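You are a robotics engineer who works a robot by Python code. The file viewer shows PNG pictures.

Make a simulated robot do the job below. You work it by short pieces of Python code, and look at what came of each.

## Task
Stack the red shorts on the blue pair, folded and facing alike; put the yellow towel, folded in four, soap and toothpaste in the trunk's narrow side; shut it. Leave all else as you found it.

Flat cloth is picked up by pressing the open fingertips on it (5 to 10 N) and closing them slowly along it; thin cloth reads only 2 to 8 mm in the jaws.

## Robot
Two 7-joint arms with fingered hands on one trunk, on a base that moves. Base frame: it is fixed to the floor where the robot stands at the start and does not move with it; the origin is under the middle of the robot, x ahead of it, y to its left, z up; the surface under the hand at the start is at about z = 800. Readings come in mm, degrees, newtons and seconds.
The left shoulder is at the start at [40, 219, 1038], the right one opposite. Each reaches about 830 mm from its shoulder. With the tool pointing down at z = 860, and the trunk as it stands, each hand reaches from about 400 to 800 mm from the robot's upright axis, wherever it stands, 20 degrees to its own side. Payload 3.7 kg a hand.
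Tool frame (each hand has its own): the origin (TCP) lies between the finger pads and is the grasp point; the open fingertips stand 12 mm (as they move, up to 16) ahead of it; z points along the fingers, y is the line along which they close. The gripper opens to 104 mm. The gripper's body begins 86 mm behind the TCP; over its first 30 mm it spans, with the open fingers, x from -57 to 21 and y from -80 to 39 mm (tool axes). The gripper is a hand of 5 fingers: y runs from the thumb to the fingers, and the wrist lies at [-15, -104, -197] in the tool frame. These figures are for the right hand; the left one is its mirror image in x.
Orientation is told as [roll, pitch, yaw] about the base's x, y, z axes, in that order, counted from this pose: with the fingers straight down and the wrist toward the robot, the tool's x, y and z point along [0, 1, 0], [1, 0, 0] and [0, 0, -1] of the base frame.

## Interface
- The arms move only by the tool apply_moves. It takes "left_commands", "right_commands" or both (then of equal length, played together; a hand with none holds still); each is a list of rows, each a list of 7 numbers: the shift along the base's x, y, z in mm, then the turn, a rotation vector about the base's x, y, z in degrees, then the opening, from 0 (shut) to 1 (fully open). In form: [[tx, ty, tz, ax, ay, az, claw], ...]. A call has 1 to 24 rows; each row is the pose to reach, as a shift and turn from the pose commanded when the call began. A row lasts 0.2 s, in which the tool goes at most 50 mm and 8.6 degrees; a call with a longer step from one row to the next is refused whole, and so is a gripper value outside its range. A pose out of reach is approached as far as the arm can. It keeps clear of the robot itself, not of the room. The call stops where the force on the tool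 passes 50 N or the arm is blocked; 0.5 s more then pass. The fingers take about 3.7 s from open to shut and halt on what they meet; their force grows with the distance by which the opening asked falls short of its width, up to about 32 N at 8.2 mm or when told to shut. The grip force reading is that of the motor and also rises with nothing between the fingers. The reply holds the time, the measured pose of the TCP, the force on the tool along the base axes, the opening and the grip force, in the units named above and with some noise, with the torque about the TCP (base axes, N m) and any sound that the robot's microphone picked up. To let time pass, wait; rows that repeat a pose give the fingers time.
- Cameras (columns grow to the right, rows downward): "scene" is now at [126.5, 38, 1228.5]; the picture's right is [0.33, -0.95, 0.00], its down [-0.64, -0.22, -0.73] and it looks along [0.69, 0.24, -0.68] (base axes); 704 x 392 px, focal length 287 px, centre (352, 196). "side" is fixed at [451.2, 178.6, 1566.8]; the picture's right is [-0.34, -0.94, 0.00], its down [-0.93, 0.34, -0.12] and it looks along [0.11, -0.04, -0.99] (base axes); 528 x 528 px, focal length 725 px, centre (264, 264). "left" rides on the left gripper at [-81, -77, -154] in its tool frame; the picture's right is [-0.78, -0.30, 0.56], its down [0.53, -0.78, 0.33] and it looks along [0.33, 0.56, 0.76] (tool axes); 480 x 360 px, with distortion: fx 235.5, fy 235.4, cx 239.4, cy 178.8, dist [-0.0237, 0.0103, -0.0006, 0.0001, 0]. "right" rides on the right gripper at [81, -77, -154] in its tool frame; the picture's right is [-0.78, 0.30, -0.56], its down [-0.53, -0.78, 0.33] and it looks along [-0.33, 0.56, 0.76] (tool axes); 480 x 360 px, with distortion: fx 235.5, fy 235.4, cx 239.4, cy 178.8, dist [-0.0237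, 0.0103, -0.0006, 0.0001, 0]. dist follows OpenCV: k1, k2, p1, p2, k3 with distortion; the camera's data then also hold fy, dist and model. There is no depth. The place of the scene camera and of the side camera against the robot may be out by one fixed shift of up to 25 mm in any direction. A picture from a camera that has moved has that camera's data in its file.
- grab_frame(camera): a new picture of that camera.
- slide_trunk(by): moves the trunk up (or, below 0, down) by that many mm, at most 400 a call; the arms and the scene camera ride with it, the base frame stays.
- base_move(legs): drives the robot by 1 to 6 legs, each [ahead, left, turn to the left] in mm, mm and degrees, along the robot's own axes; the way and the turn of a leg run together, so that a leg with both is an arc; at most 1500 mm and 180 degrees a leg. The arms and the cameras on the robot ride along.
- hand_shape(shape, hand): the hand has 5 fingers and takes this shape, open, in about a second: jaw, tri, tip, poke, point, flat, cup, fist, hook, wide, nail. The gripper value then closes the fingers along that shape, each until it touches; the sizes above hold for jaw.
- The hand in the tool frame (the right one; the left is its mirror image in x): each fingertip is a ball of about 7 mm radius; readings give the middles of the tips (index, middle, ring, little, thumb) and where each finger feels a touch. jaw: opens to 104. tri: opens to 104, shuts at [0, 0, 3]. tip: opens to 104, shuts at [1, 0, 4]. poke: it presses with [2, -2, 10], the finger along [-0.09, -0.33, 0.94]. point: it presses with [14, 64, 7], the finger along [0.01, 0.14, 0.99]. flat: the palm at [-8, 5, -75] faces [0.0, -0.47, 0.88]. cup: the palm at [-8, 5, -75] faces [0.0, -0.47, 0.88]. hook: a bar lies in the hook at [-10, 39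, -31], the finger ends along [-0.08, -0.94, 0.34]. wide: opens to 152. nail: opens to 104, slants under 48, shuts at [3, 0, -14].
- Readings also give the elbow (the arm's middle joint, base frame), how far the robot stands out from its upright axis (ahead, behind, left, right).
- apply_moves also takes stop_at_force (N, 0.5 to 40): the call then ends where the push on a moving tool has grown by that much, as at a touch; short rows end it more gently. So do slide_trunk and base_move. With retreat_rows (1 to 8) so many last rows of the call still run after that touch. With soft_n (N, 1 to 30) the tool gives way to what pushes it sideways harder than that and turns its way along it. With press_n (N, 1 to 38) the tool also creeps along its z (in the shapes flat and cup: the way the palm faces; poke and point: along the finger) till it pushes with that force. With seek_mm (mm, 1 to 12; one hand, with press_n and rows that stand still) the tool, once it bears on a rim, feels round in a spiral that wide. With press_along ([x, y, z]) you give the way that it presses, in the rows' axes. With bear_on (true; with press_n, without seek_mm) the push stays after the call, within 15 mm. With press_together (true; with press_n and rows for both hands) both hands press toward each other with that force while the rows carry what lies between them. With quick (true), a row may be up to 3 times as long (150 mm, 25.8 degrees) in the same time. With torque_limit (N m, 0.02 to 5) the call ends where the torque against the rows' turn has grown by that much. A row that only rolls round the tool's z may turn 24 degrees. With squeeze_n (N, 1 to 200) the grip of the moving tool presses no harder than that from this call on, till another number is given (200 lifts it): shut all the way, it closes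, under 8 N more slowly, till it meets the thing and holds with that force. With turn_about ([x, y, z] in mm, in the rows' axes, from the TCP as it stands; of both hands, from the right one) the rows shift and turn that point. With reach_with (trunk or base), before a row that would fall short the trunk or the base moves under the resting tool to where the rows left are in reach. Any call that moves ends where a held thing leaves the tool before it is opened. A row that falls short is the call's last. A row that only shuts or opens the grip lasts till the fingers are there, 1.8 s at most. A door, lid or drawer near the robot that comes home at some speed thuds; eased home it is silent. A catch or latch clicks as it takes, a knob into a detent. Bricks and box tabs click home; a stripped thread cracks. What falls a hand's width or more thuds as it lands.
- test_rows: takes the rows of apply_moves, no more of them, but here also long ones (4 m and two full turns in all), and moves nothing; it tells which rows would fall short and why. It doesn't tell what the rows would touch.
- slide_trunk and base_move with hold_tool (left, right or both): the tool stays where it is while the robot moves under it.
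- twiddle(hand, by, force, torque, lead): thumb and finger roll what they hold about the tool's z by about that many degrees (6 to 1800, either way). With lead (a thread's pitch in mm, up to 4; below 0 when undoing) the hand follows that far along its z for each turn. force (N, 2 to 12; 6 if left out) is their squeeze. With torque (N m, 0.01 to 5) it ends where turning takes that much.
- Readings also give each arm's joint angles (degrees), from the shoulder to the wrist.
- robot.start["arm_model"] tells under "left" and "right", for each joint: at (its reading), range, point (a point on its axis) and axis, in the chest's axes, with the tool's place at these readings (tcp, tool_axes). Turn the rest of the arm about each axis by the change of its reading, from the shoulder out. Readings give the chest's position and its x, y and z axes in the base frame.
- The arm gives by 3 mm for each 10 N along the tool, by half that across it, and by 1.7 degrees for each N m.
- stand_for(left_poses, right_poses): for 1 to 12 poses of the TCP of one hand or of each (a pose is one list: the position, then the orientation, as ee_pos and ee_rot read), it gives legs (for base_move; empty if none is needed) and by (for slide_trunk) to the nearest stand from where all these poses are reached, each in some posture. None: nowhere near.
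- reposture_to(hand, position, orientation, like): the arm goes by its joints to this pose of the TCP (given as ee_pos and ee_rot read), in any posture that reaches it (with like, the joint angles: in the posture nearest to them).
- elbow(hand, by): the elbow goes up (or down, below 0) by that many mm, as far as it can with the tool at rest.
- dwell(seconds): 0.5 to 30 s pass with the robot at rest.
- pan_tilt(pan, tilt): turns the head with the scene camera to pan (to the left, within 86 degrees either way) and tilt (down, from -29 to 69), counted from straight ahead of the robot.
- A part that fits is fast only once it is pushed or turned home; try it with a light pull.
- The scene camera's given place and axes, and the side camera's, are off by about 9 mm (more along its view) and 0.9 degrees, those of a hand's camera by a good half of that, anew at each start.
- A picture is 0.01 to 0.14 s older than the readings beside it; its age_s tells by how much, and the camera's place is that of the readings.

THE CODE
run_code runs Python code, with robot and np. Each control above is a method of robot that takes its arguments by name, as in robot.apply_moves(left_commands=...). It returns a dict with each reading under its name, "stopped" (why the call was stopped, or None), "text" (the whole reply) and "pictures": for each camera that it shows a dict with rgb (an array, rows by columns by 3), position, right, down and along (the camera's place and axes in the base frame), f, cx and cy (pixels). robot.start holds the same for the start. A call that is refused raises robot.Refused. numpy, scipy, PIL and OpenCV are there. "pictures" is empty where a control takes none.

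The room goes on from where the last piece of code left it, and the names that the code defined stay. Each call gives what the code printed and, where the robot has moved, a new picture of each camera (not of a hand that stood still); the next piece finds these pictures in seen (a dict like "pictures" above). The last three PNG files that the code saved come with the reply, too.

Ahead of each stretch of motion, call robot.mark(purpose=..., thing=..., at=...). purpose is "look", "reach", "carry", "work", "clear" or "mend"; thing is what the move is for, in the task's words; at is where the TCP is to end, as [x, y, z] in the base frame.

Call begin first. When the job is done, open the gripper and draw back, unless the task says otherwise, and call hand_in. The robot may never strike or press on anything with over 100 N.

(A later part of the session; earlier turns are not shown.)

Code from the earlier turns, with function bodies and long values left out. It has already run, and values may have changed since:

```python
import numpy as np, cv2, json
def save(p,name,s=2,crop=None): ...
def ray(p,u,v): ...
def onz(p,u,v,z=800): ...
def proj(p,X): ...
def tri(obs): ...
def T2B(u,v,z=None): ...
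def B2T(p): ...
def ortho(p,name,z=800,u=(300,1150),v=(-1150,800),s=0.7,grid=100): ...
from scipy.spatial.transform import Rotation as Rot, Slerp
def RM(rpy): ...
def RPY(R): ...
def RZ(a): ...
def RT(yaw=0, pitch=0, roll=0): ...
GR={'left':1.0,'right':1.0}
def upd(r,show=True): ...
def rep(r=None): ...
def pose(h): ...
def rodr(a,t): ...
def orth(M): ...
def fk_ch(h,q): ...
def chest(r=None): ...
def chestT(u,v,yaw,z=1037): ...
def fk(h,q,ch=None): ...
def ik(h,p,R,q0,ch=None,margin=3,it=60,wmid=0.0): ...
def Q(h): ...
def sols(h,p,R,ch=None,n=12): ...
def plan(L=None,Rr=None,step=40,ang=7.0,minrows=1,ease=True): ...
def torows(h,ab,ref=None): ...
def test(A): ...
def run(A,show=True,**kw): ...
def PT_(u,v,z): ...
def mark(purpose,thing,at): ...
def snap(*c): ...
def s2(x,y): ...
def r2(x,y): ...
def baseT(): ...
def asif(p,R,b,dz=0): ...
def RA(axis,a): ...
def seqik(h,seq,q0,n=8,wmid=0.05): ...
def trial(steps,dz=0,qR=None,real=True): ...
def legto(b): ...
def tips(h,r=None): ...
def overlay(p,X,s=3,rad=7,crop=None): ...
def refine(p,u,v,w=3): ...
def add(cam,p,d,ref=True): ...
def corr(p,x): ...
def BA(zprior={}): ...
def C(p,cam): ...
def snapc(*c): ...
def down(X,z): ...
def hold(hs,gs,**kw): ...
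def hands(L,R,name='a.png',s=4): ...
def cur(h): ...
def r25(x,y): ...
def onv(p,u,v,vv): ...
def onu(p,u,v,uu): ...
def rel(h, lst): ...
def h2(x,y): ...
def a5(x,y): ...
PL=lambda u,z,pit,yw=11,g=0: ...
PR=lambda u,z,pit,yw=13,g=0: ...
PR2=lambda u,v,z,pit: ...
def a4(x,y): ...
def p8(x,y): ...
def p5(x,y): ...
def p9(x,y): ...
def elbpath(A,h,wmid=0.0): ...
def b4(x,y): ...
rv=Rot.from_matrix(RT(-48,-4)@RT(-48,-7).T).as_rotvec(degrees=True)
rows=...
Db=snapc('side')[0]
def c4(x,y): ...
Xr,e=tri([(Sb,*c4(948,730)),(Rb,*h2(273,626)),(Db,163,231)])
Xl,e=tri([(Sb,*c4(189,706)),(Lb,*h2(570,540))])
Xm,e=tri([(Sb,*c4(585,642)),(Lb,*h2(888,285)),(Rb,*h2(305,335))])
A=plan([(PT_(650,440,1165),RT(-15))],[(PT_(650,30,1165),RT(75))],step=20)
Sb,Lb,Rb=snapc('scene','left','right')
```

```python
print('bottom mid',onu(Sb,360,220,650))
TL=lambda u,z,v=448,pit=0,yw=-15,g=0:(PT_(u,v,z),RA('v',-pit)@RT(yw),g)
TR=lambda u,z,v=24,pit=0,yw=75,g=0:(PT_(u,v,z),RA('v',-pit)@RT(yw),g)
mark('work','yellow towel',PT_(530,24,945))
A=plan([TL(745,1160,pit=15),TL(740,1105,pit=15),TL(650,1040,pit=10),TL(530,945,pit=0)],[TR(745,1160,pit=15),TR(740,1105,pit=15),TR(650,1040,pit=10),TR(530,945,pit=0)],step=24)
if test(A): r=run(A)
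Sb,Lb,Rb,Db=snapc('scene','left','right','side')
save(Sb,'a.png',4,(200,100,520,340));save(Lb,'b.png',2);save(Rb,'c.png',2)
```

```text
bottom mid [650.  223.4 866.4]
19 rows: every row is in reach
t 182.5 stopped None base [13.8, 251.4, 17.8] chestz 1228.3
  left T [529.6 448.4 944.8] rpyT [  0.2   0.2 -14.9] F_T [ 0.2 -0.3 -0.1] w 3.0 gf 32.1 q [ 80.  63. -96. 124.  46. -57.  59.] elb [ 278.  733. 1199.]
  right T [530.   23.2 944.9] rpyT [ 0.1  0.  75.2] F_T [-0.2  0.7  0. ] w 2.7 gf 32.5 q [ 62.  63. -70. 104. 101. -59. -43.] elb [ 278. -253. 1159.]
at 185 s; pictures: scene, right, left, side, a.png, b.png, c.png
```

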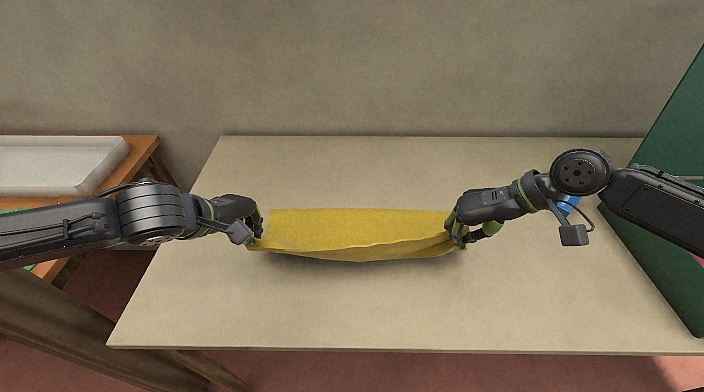

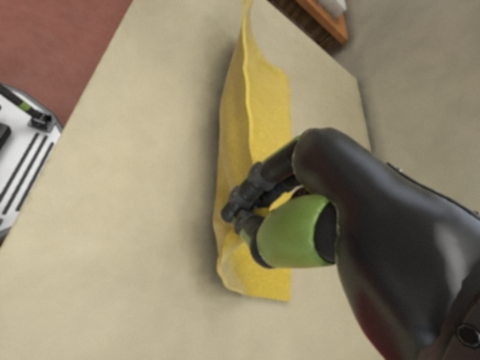

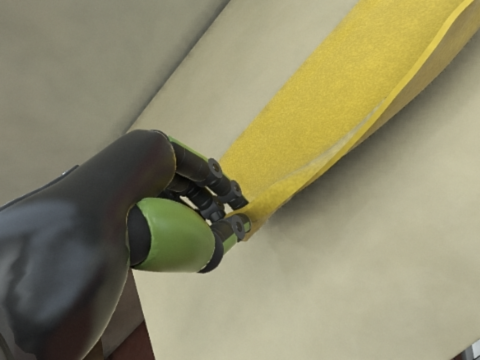

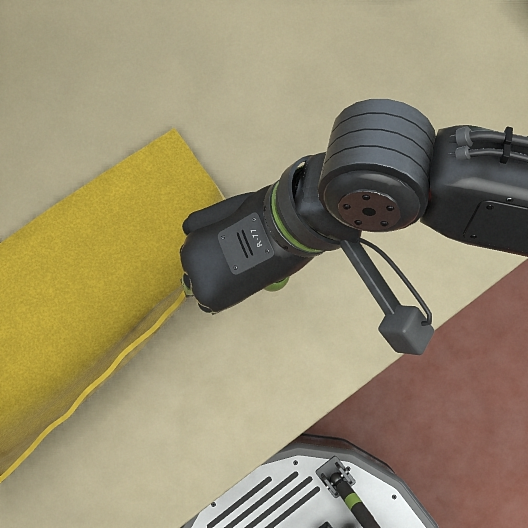

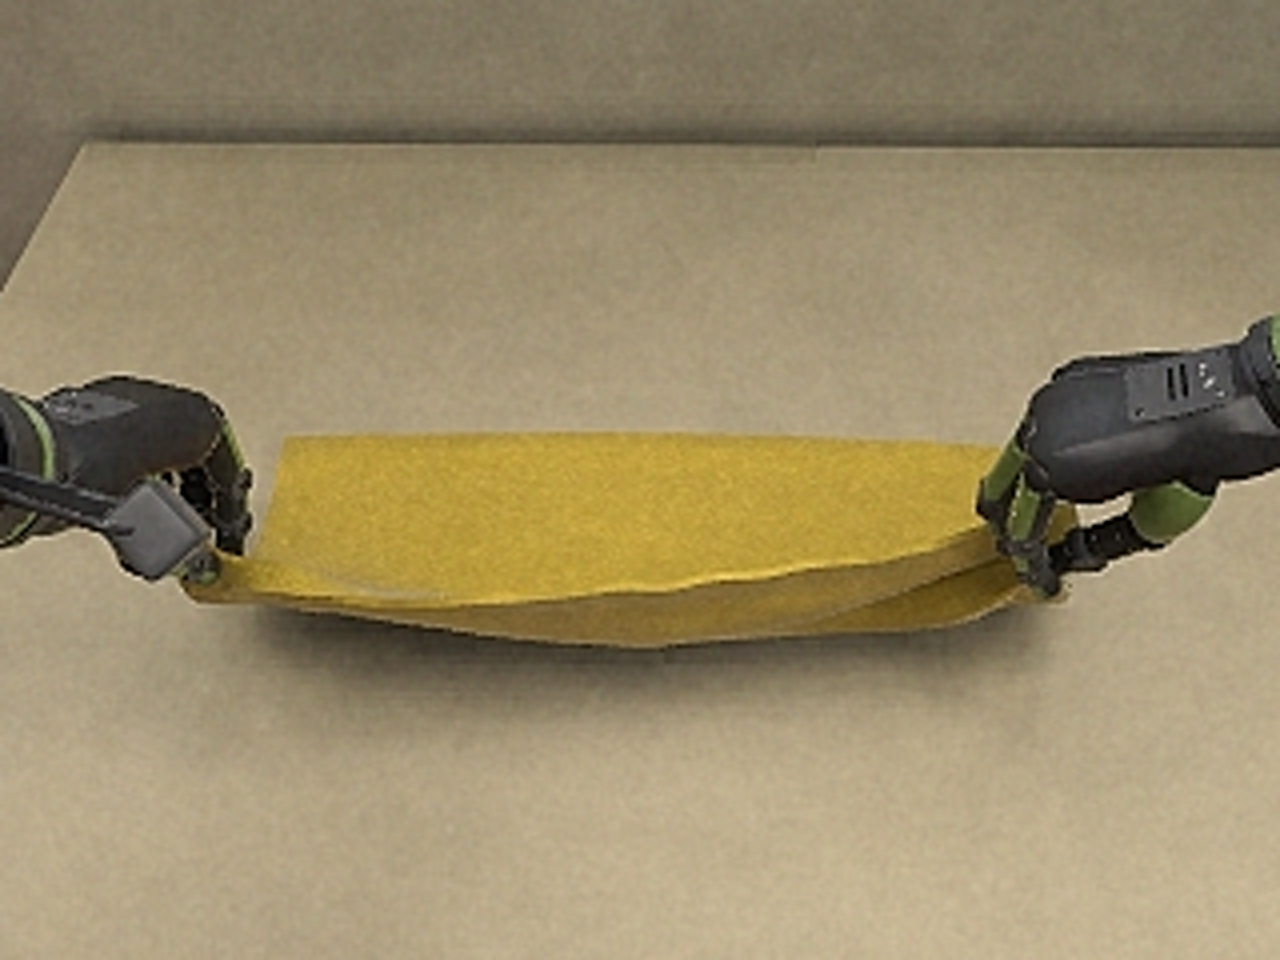

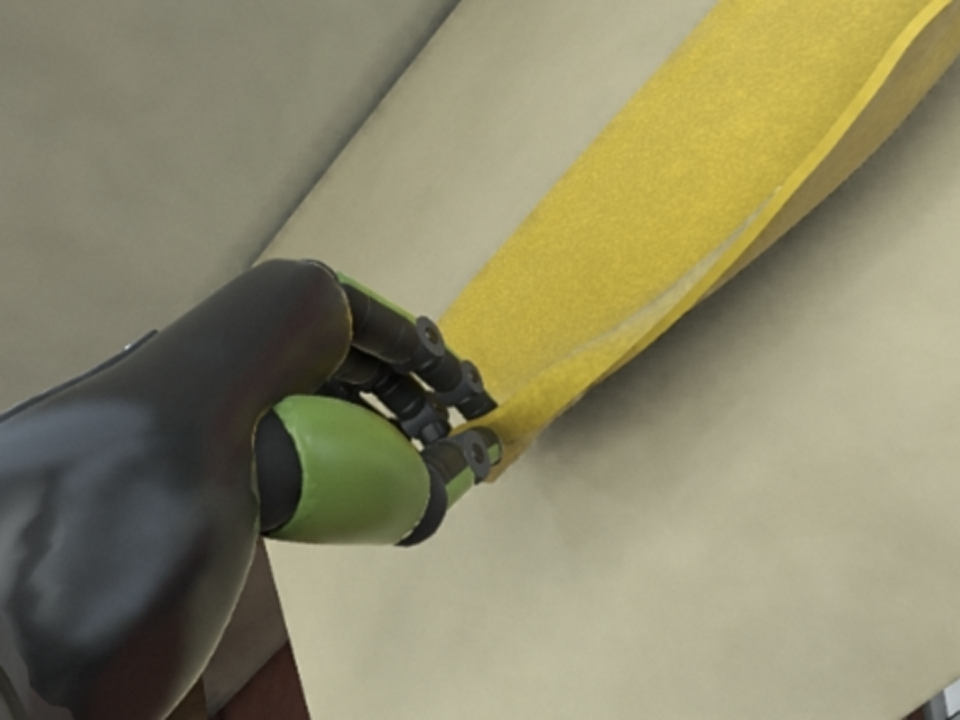

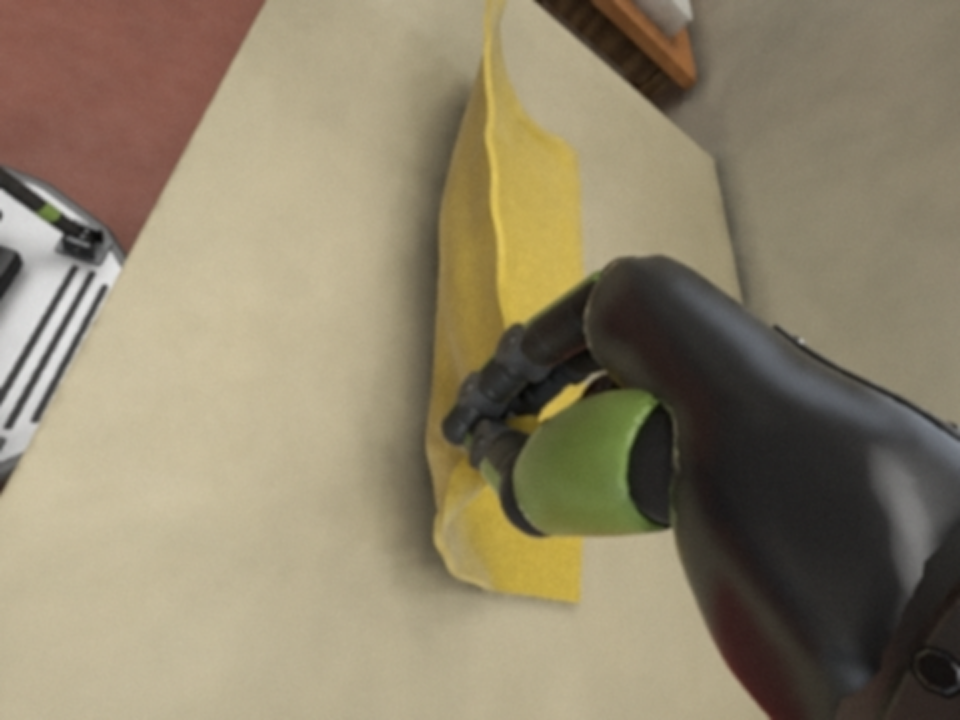

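```python
def d4(x,y): return (200+x/4-0.375,100+y/4-0.375)
print('D',B2T(onz(Sb,*d4(286,437),805)),B2T(onz(Rb,*h2(576,150),805)),'C',B2T(onz(Db,175,127,805)),B2T(onz(Rb,*h2(578,602),805)),'mid',B2T(onz(Sb,*d4(600,433),805)))
ortho(Db,'c.png',z=805,u=(450,850),v=(-100,400),s=2,grid=50)
```

```text
D [733.9 468.7 805. ] [726.8 478.6 805. ] C [729.6 -25.6 805. ] [724.3 -20.5 805. ] mid [741.5 251.  805. ]
at 185 s; pictures: c.png
```

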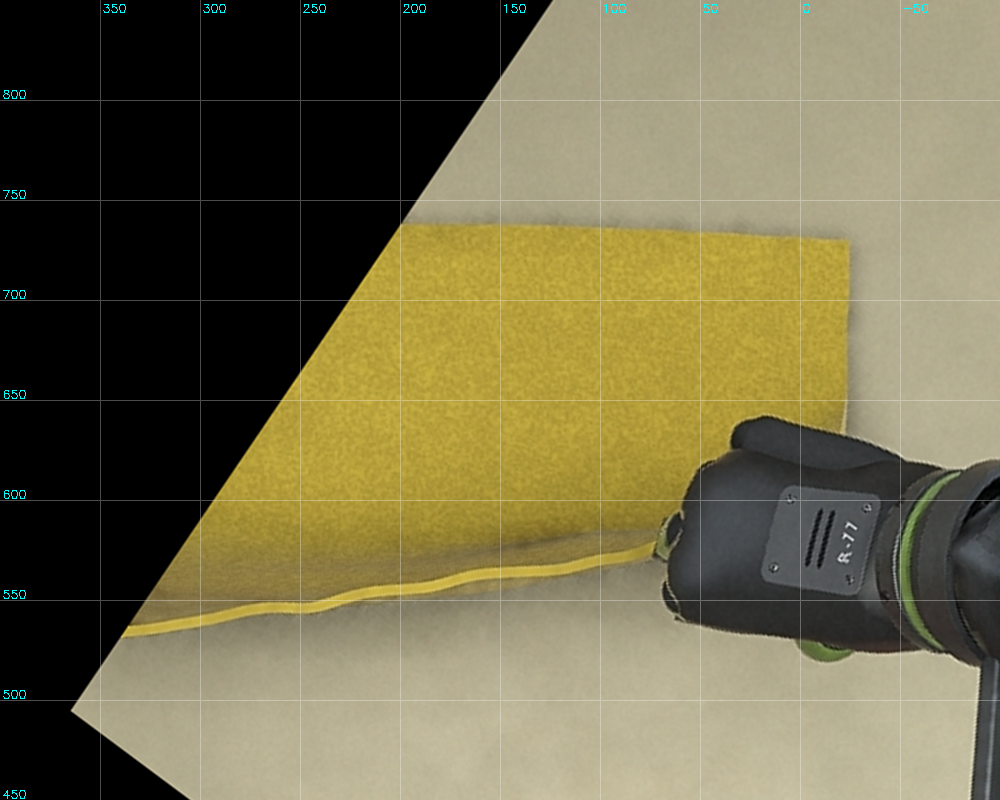

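```python
mark('work','yellow towel',PT_(718,20,832))
A=plan([TL(620,935,v=450),TL(695,878,v=451,pit=3),TL(722,832,v=452,pit=5)],[TR(620,935,v=21),TR(693,878,v=20,pit=8),TR(718,832,v=20,pit=14)],step=18)
if test(A): r=run(A)
Sb,Lb,Rb,Db=snapc('scene','left','right','side')
save(Sb,'a.png',4,(200,100,520,340));save(Lb,'b.png',2);save(Rb,'c.png',2)
```

```text
15 rows: every row is in reach
t 189.9 stopped None base [13.8, 251.4, 17.8] chestz 1228.2
  left T [722.9 452.1 831.9] rpyT [  1.4  -5.  -15.1] F_T [ 0.  -0.3  0.3] w 3.0 gf 32.1 q [ 70.  36. -96.  69.  52. -31.  40.] elb [ 373.  632. 1137.]
  right T [718.9  19.9 831.9] rpyT [-13.6  -3.7  75.2] F_T [-0.5  0.7  0.3] w 2.4 gf 31.8 q [ 59.  32. -66.  48. 105. -52. -84.] elb [ 374. -131. 1094.]
at 190 s; pictures: scene, right, left, side, a.png, b.png, c.png
```

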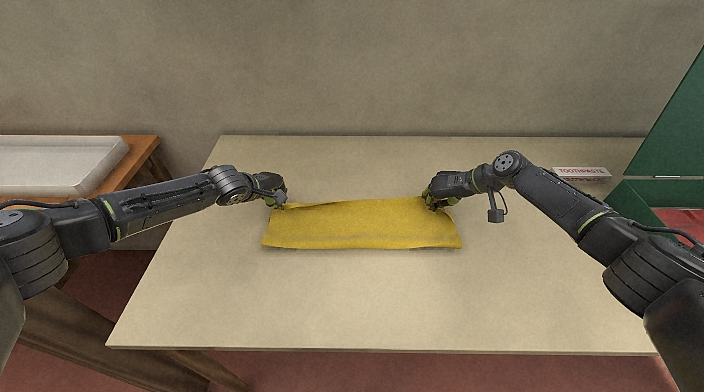

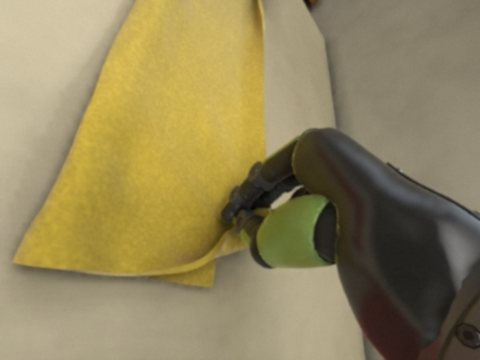

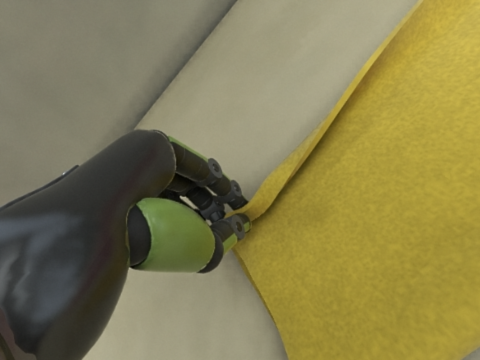

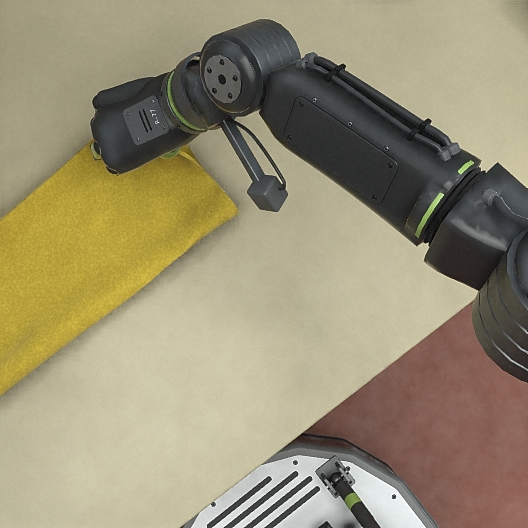

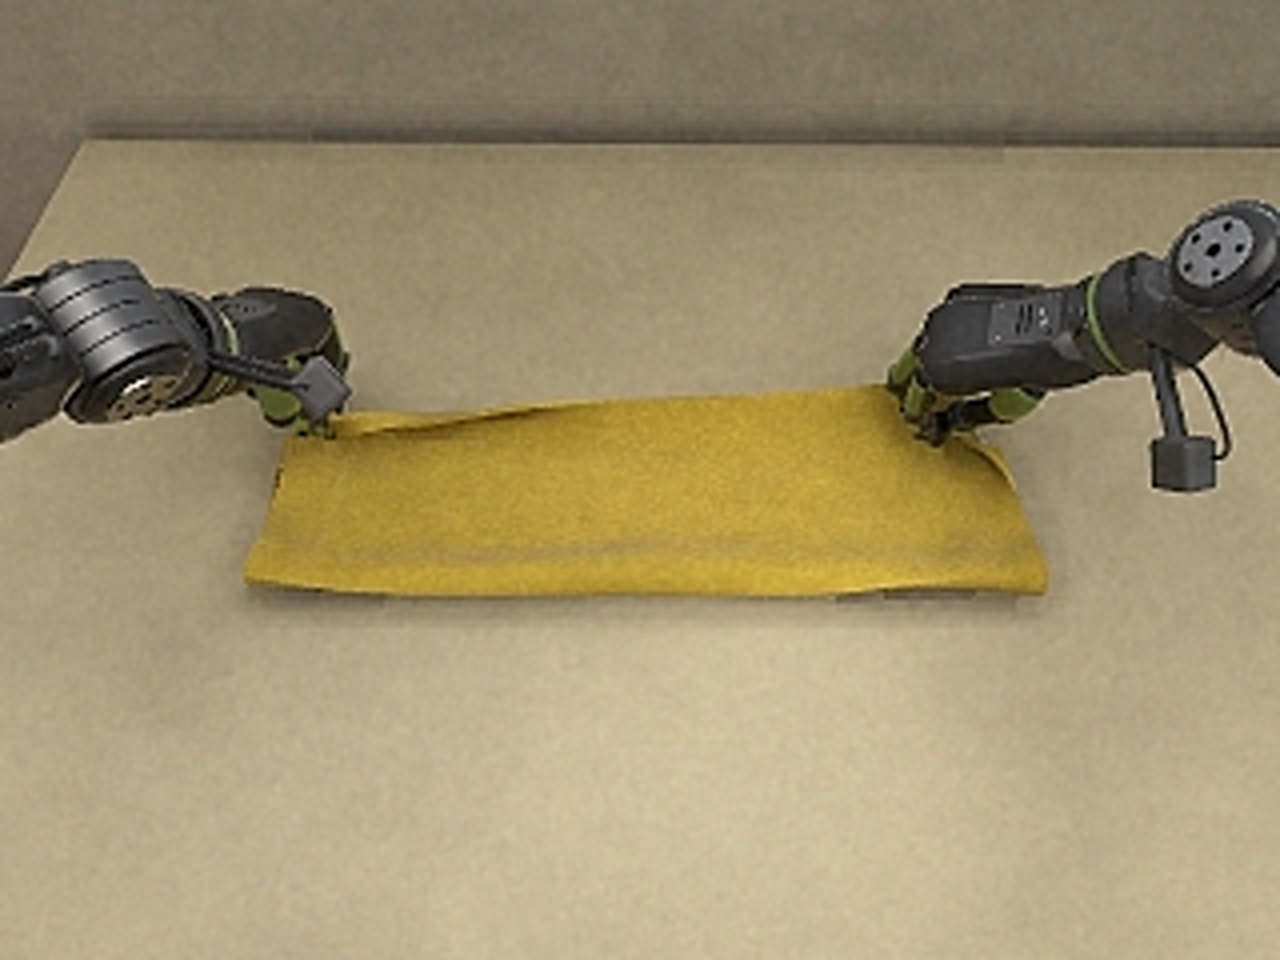

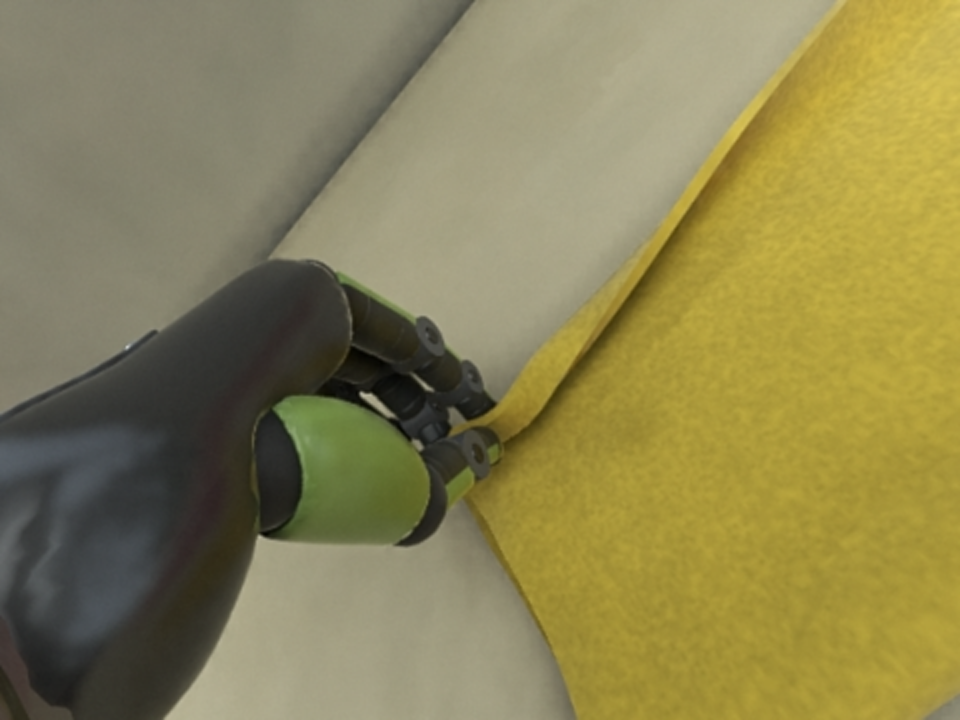

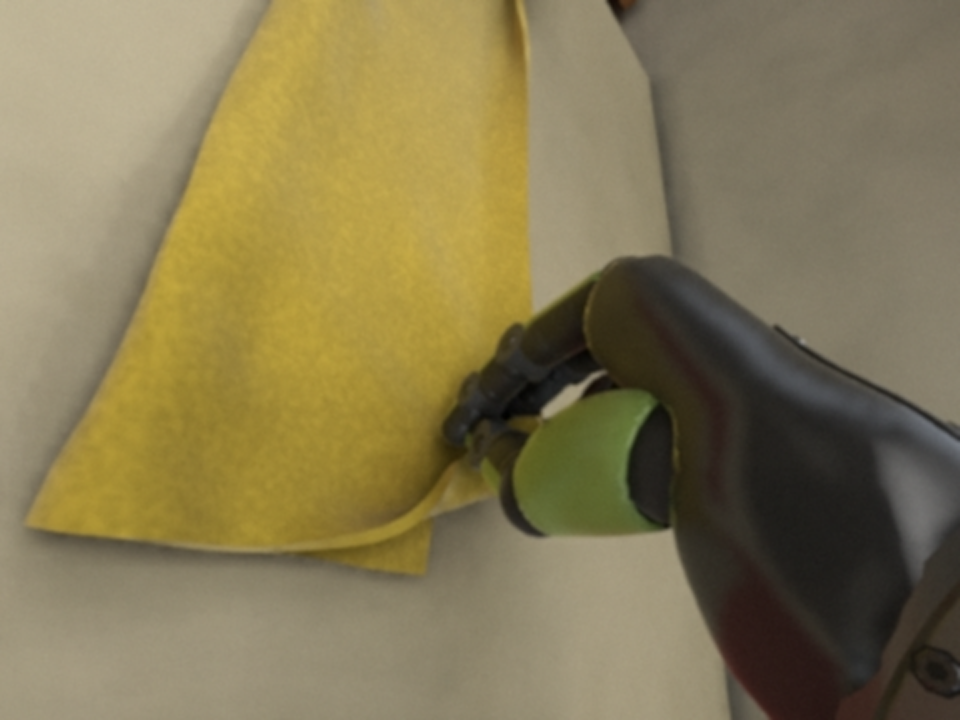

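```python
for z in(812,822):
    print(z,'scene top edge',[B2T(onz(Sb,*d4(*a),z)).round() for a in[(340,412),(470,412),(600,402),(750,393),(885,385)]])
    print('  right cam',[B2T(onz(Rb,*h2(*a),z)).round() for a in[(527,60),(528,200),(531,310)]],'side',[B2T(onz(Db,*a,z)).round() for a in[(0,218),(50,178),(88,143)]])
    print('  left cam',[B2T(onz(Lb,*h2(*a),z)).round() for a in[(838,0),(700,160),(600,295)]])
print('fold',[B2T(onz(Db,*a,810)).round() for a in[(238,212),(150,275),(0,395)]],B2T(onz(Sb,*d4(244,580),810)),'C',B2T(onz(Rb,*h2(425,574),805)))
```

```text
812 scene top edge [array([752., 433., 812.]), array([753., 342., 812.]), array([764., 252., 812.]), array([775., 146., 812.]), array([784.,  49., 812.])]
  right cam [array([762., 342., 812.]), array([771., 202., 812.]), array([778., 122., 812.])] side [array([758., 183., 812.]), array([762., 116., 812.]), array([769.,  61., 812.])]
  left cam [array([767., 227., 812.]), array([760., 306., 812.]), array([748., 374., 812.])]
822 scene top edge [array([743., 429., 822.]), array([744., 340., 822.]), array([755., 251., 822.]), array([765., 147., 822.]), array([775.,  52., 822.])]
  right cam [array([750., 316., 822.]), array([758., 185., 822.]), array([765., 111., 822.])] side [array([754., 181., 822.]), array([758., 115., 822.]), array([765.,  60., 822.])]
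  left cam [array([757., 238., 822.]), array([751., 312., 822.]), array([740., 376., 822.])]
fold [array([612., -24., 810.]), array([613.,  91., 810.]), array([604., 288., 810.])] [613.  467.1 810. ] C [727.6 -21.9 805. ]
at 190 s; pictures: none, as the robot has not moved
```

```python
mark('work','yellow towel',PT_(674,19,828))
A=plan([TL(700,850,v=452,pit=4),TL(685,845,v=452,pit=3),TL(699,828,v=453,pit=2)],[TR(685,858,v=20,pit=10),TR(658,850,v=19,pit=7),TR(674,828,v=19,pit=5)],step=12)
r=run(A)
Sb,Lb,Rb,Db=snapc('scene','left','right','side')
print('side top edge',[B2T(onz(Db,*a,812)).round() for a in[(0,240)]])
save(Sb,'a.png',4,(200,100,520,340));ortho(Db,'b.png',z=812,u=(450,850),v=(-100,400),s=2,grid=50);ortho(Lb,'c.png',z=812,u=(550,850),v=(150,550),s=2,grid=50)
```

```text
t 192.5 stopped None base [13.8, 251.4, 17.8] chestz 1228.3
  left T [699.  452.4 829.1] rpyT [  0.5  -2.1 -15. ] F_T [-0.1 -0.4  1.3] w 3.0 gf 31.7 q [ 71.  39. -98.  74.  53. -33.  41.] elb [ 368.  642. 1142.]
  right T [673.   19.2 828.9] rpyT [-4.9 -1.3 75.1] F_T [-0.4  0.8  0.9] w 2.4 gf 32.1 q [ 59.  36. -70.  55. 105. -56. -74.] elb [ 364. -151. 1099.]
side top edge [array([738., 196., 812.])]
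at 193 s; pictures: scene, right, left, side, a.png, b.png, c.png
```

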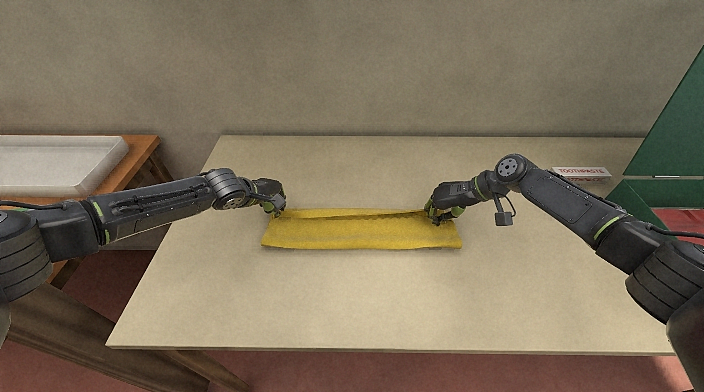

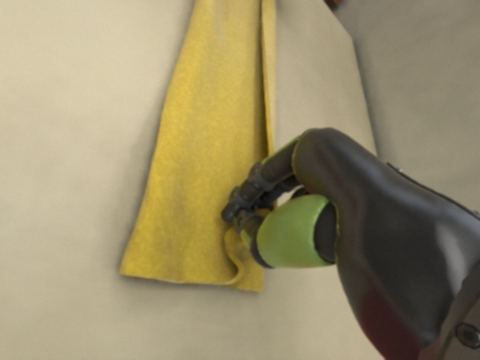

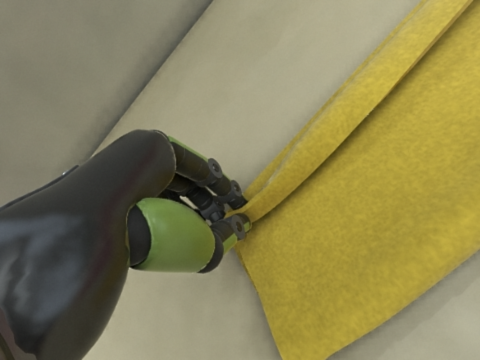

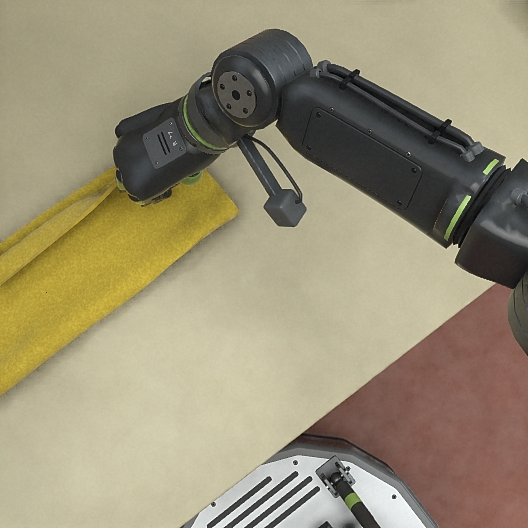

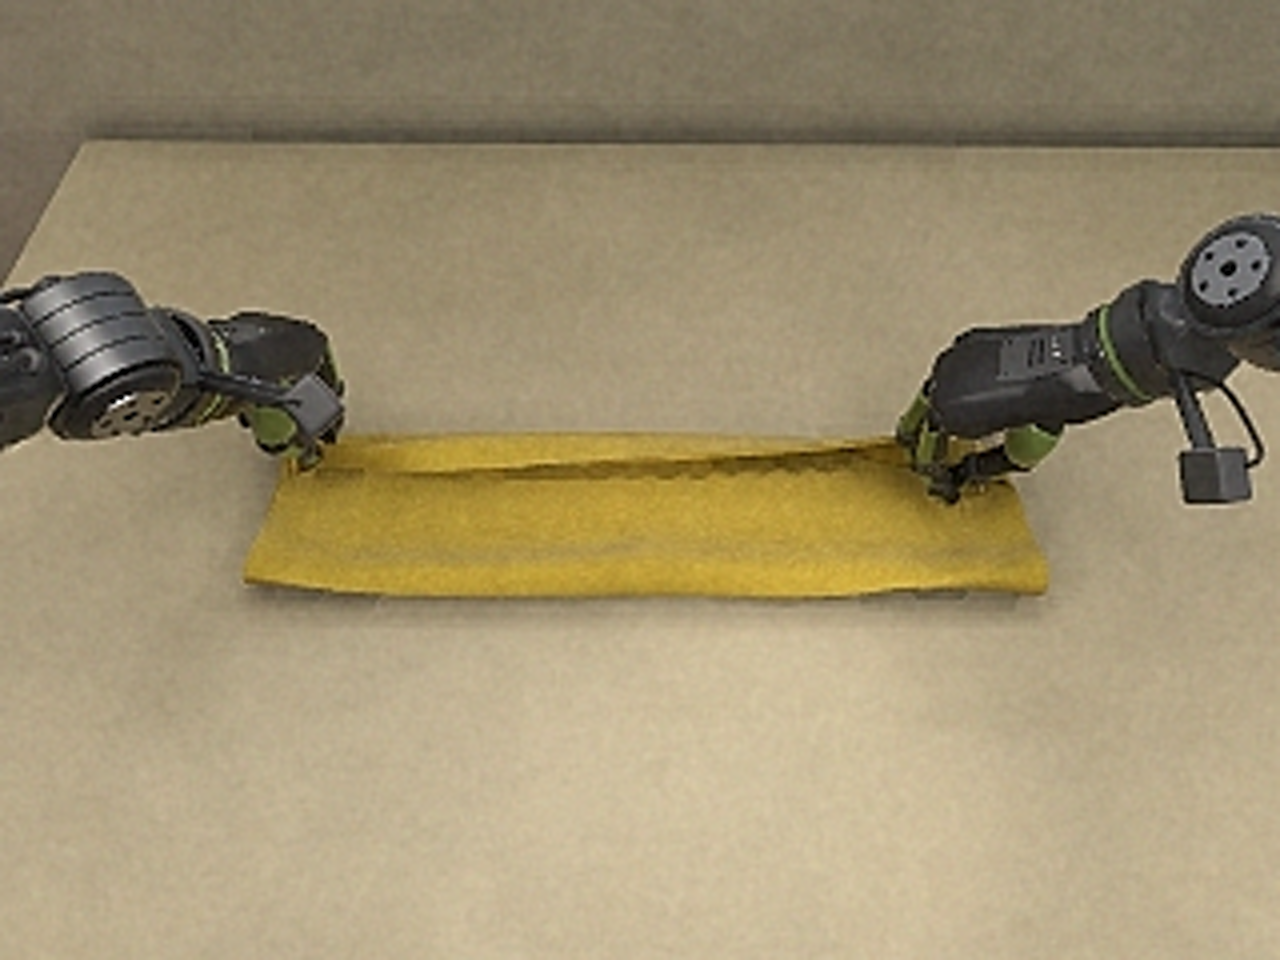

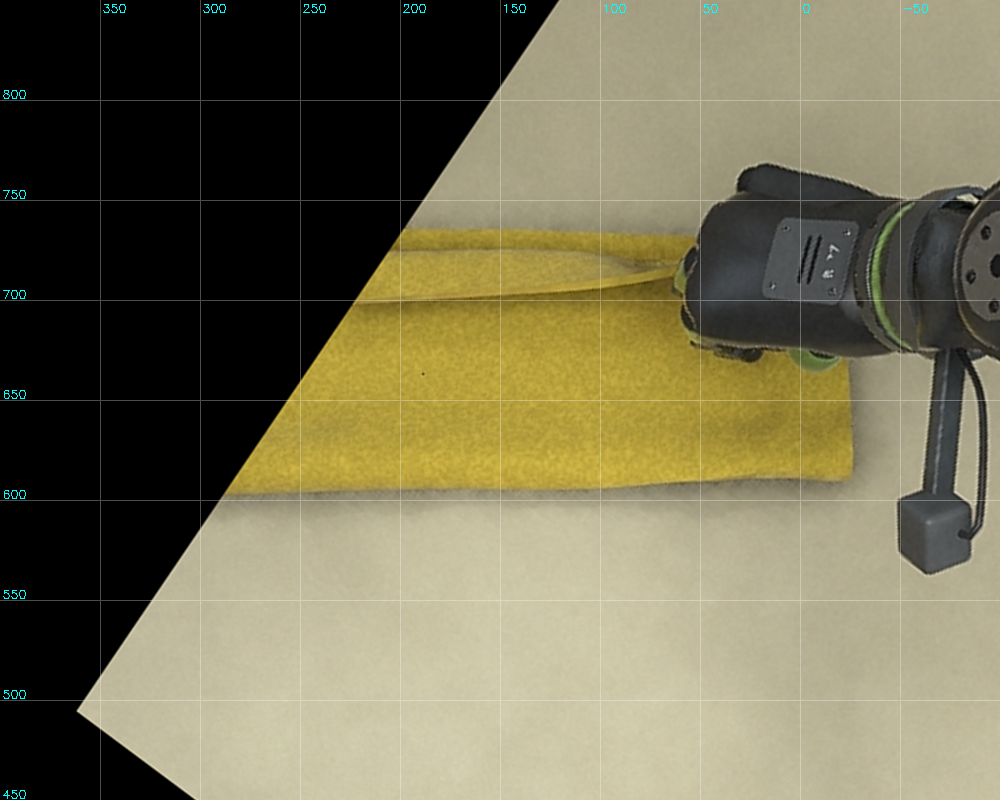

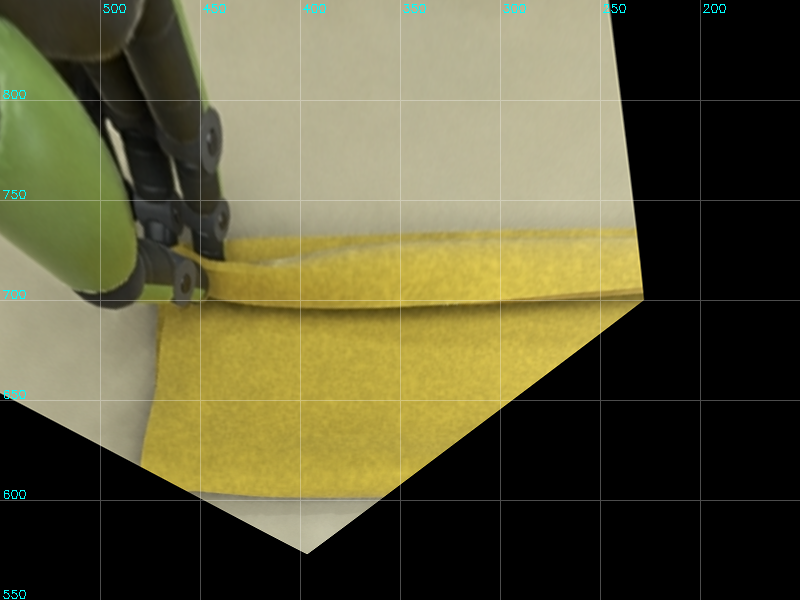

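```python
mark('mend','yellow towel',PT_(678,19,832))
A=plan([TL(672,895,v=452),TL(600,928,v=451),TL(555,912,v=451),TL(600,898,v=451),TL(662,868,v=452),TL(700,832,v=453)],
       [TR(655,885,v=19,pit=3),TR(595,912,v=20),TR(548,898,v=20),TR(588,886,v=20),TR(645,860,v=19),TR(679,832,v=18,pit=3)],step=20)
if test(A): r=run(A)
Sb,Lb,Rb,Db=snapc('scene','left','right','side')
save(Sb,'a.png',4,(200,100,520,340));ortho(Db,'b.png',z=812,u=(450,850),v=(-100,400),s=2,grid=50);ortho(Lb,'c.png',z=812,u=(550,850),v=(150,550),s=2,grid=50)
```

```text
20 rows: every row is in reach
t 197.0 stopped None base [13.8, 251.4, 17.8] chestz 1227.4
  left T [699.9 452.9 831.3] rpyT [ -0.1   0.1 -15. ] F_T [-0.1 -0.3  0.3] w 3.0 gf 31.9 q [  73.   38. -100.   72.   60.  -34.   37.] elb [ 373.  638. 1149.]
  right T [679.2  18.4 831.7] rpyT [-2.8 -0.9 75.2] F_T [-0.3  0.4  0.6] w 2.1 gf 31.8 q [ 60.  34. -68.  50. 105. -61. -76.] elb [ 372. -138. 1099.]
at 197 s; pictures: scene, right, side, a.png, b.png, c.png
```

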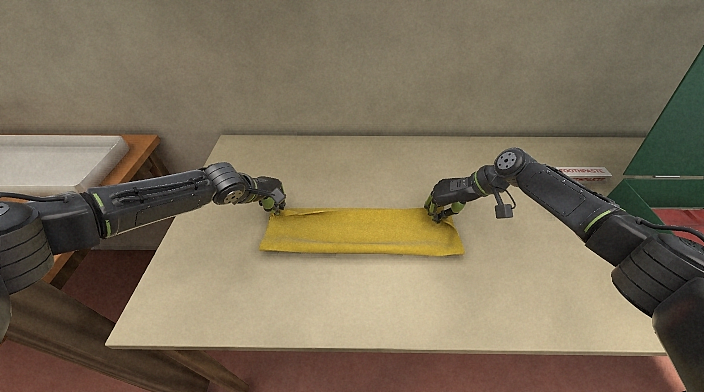

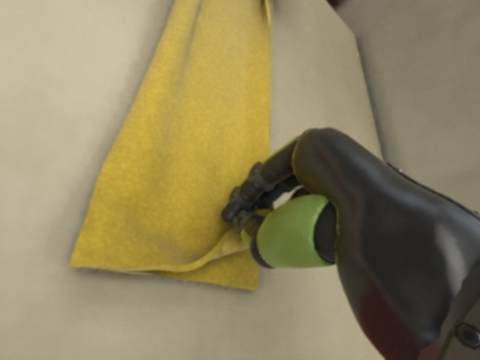

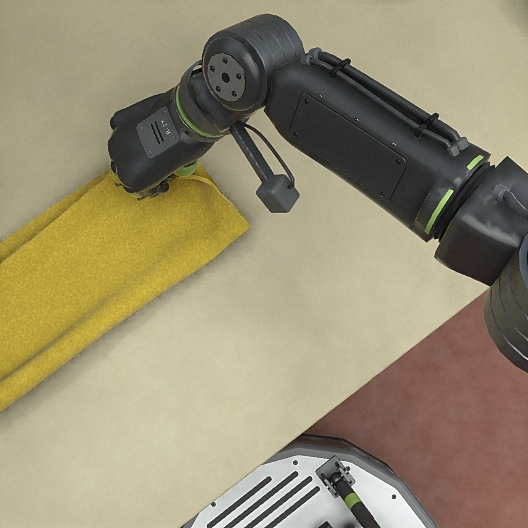

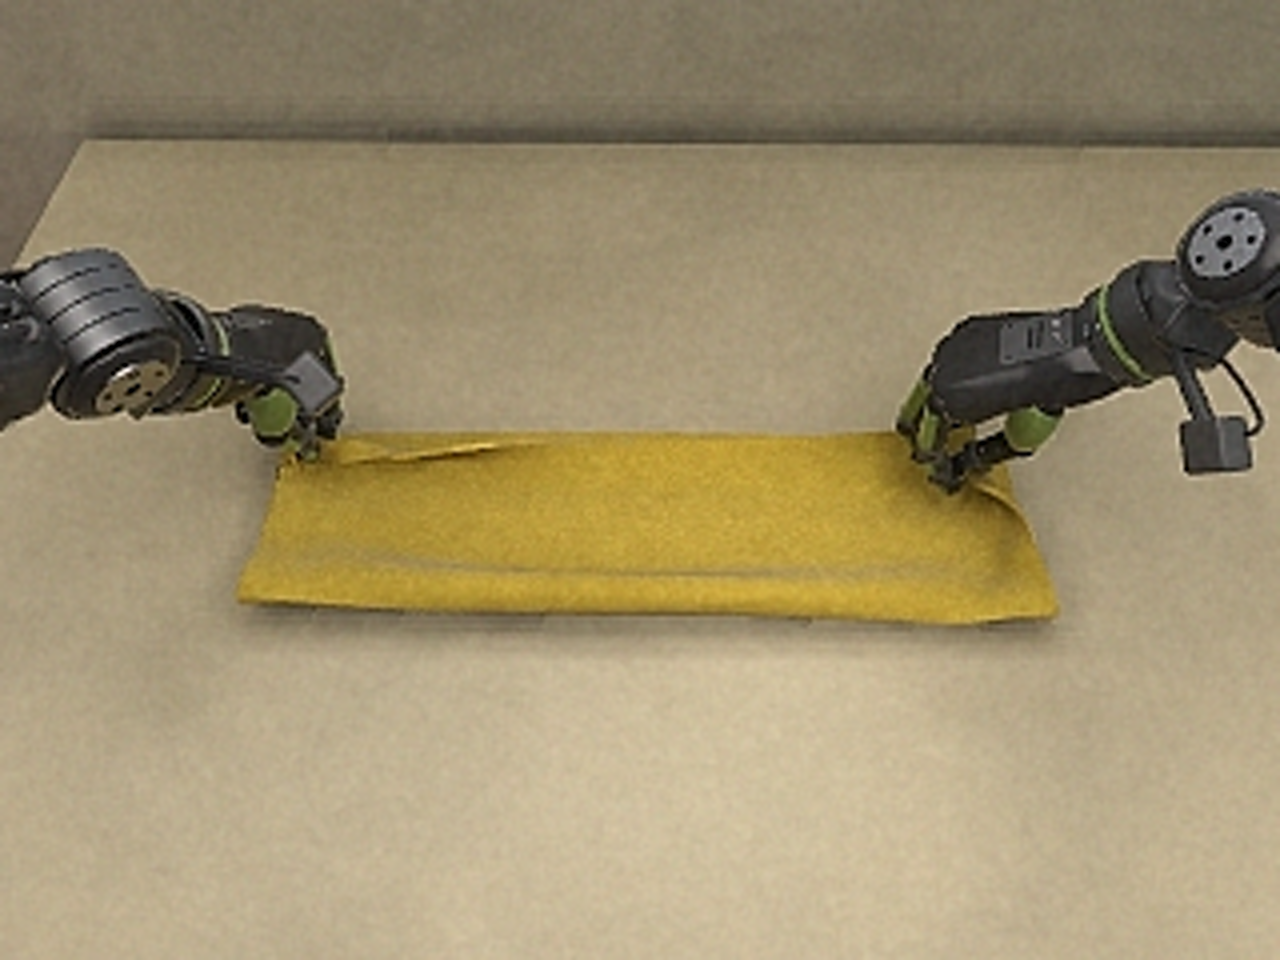

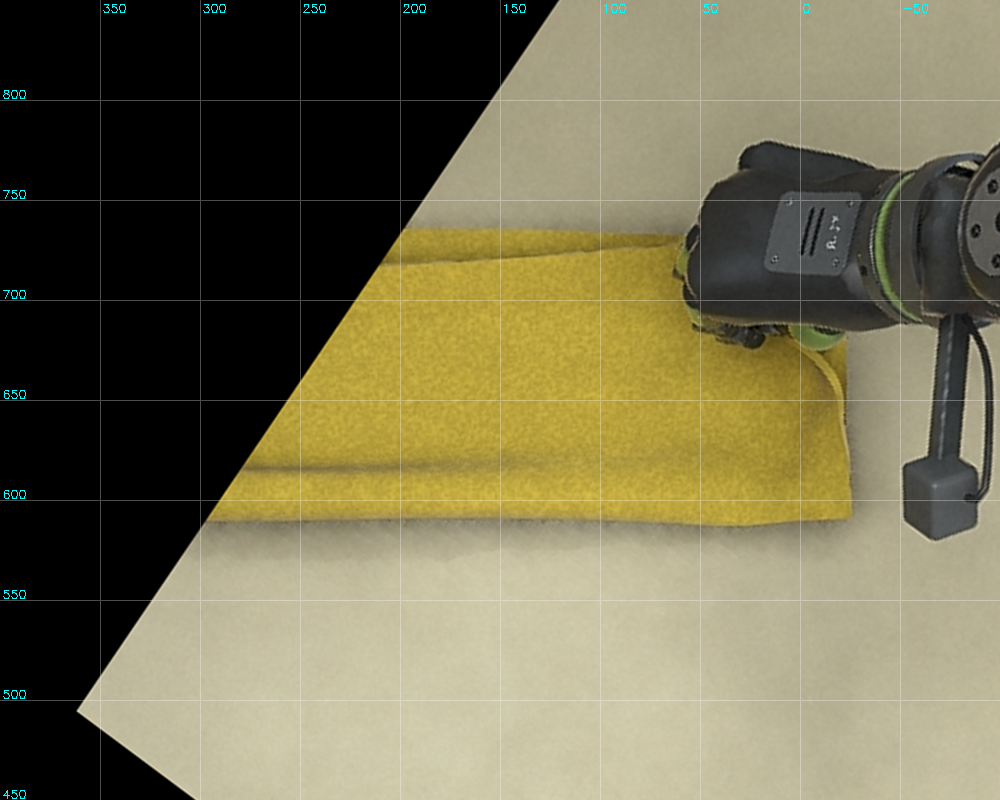

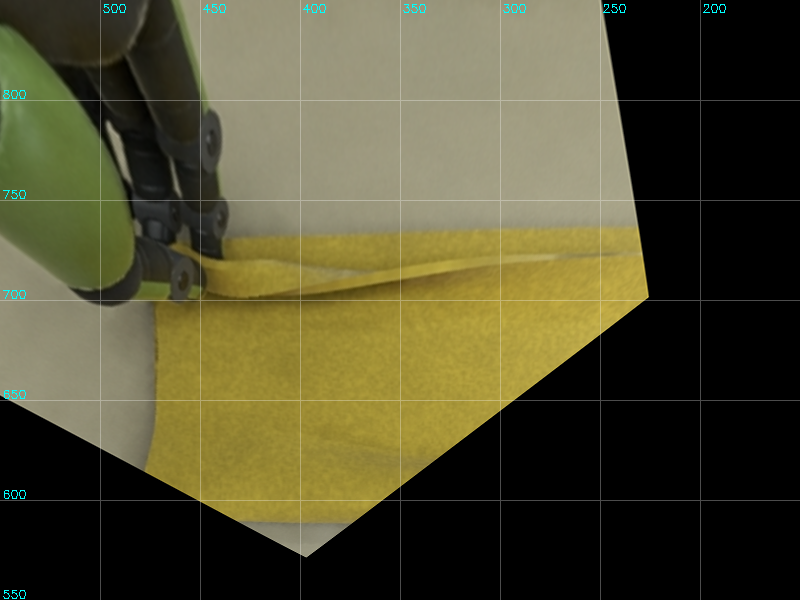

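```python
mark('clear','yellow towel',PT_(705,455,880))
r=upd(robot.apply_moves(left_commands=rel('left',[(0,0,0,0.3)]),right_commands=rel('right',[(0,0,0,0.3)])),False);GR.update(left=0.3,right=0.3)
A=plan([TL(712,840,v=455,g=0.35),TL(712,880,v=458,yw=-25,g=0.4),(PT_(600,455,890),RT(-88,-10),0.42)],[TR(686,842,v=10,g=0.4),TR(686,885,v=-5,g=0.45),(PT_(560,-150,930),RT(75),0.5)],step=30)
if test(A):
    r=run(A)
    mark('reach','yellow towel',PT_(660,455,890))
    b=baseT();r=upd(robot.base_move(legs=[legto((b[0]+62,b[1],b[2]))]));print(baseT())
Sb,Lb,Rb,Db=snapc('scene','left','right','side')
save(Sb,'a.png',4,(200,100,520,340));ortho(Db,'b.png',z=812,u=(450,850),v=(-100,400),s=2,grid=50);ortho(Lb,'c.png',z=810,u=(550,800),v=(250,550),s=3,grid=25)
```

```text
13 rows: every row is in reach
t 201.4 stopped None base [13.8, 251.4, 17.8] chestz 1227.5
  left T [600.4 454.7 890.3] rpyT [  0.2 -10.1 -88.2] F_T [-0.6  0.4 -0.3] w 42.9 gf 0.0 q [ 63.  46. -75.  68. 122. -66. -83.] elb [ 332.  674. 1128.]
  right T [ 559.9 -150.3  930.2] rpyT [ 0.1 -0.2 75.1] F_T [ 0.1 -0.   0.8] w 51.6 gf 0.2 q [ 59.  68. -64.  75. 116. -72. -77.] elb [ 254. -266. 1165.]
t 203.0 stopped None base [73.8, 265.8, 17.3] chestz 1227.5
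  left T [663.  453.7 889.8] rpyT [  0.  -10.1 -88.1] F_T [-1.   0.3 -0.1] w 42.9 gf 0.0 q [ 63.  46. -75.  68. 122. -66. -83.] elb [ 394.  675. 1128.]
  right T [ 622.9 -150.8  930. ] rpyT [ 0.2 -0.1 75.2] F_T [-0.1  0.4  0.6] w 51.6 gf 0.0 q [ 59.  68. -64.  75. 116. -72. -77.] elb [ 315. -267. 1165.]
(np.float64(147.88148556186692), np.float64(232.86722875496105), np.float64(0.40000000000000213))
at 203 s; pictures: scene, right, left, side, a.png, b.png, c.png
```

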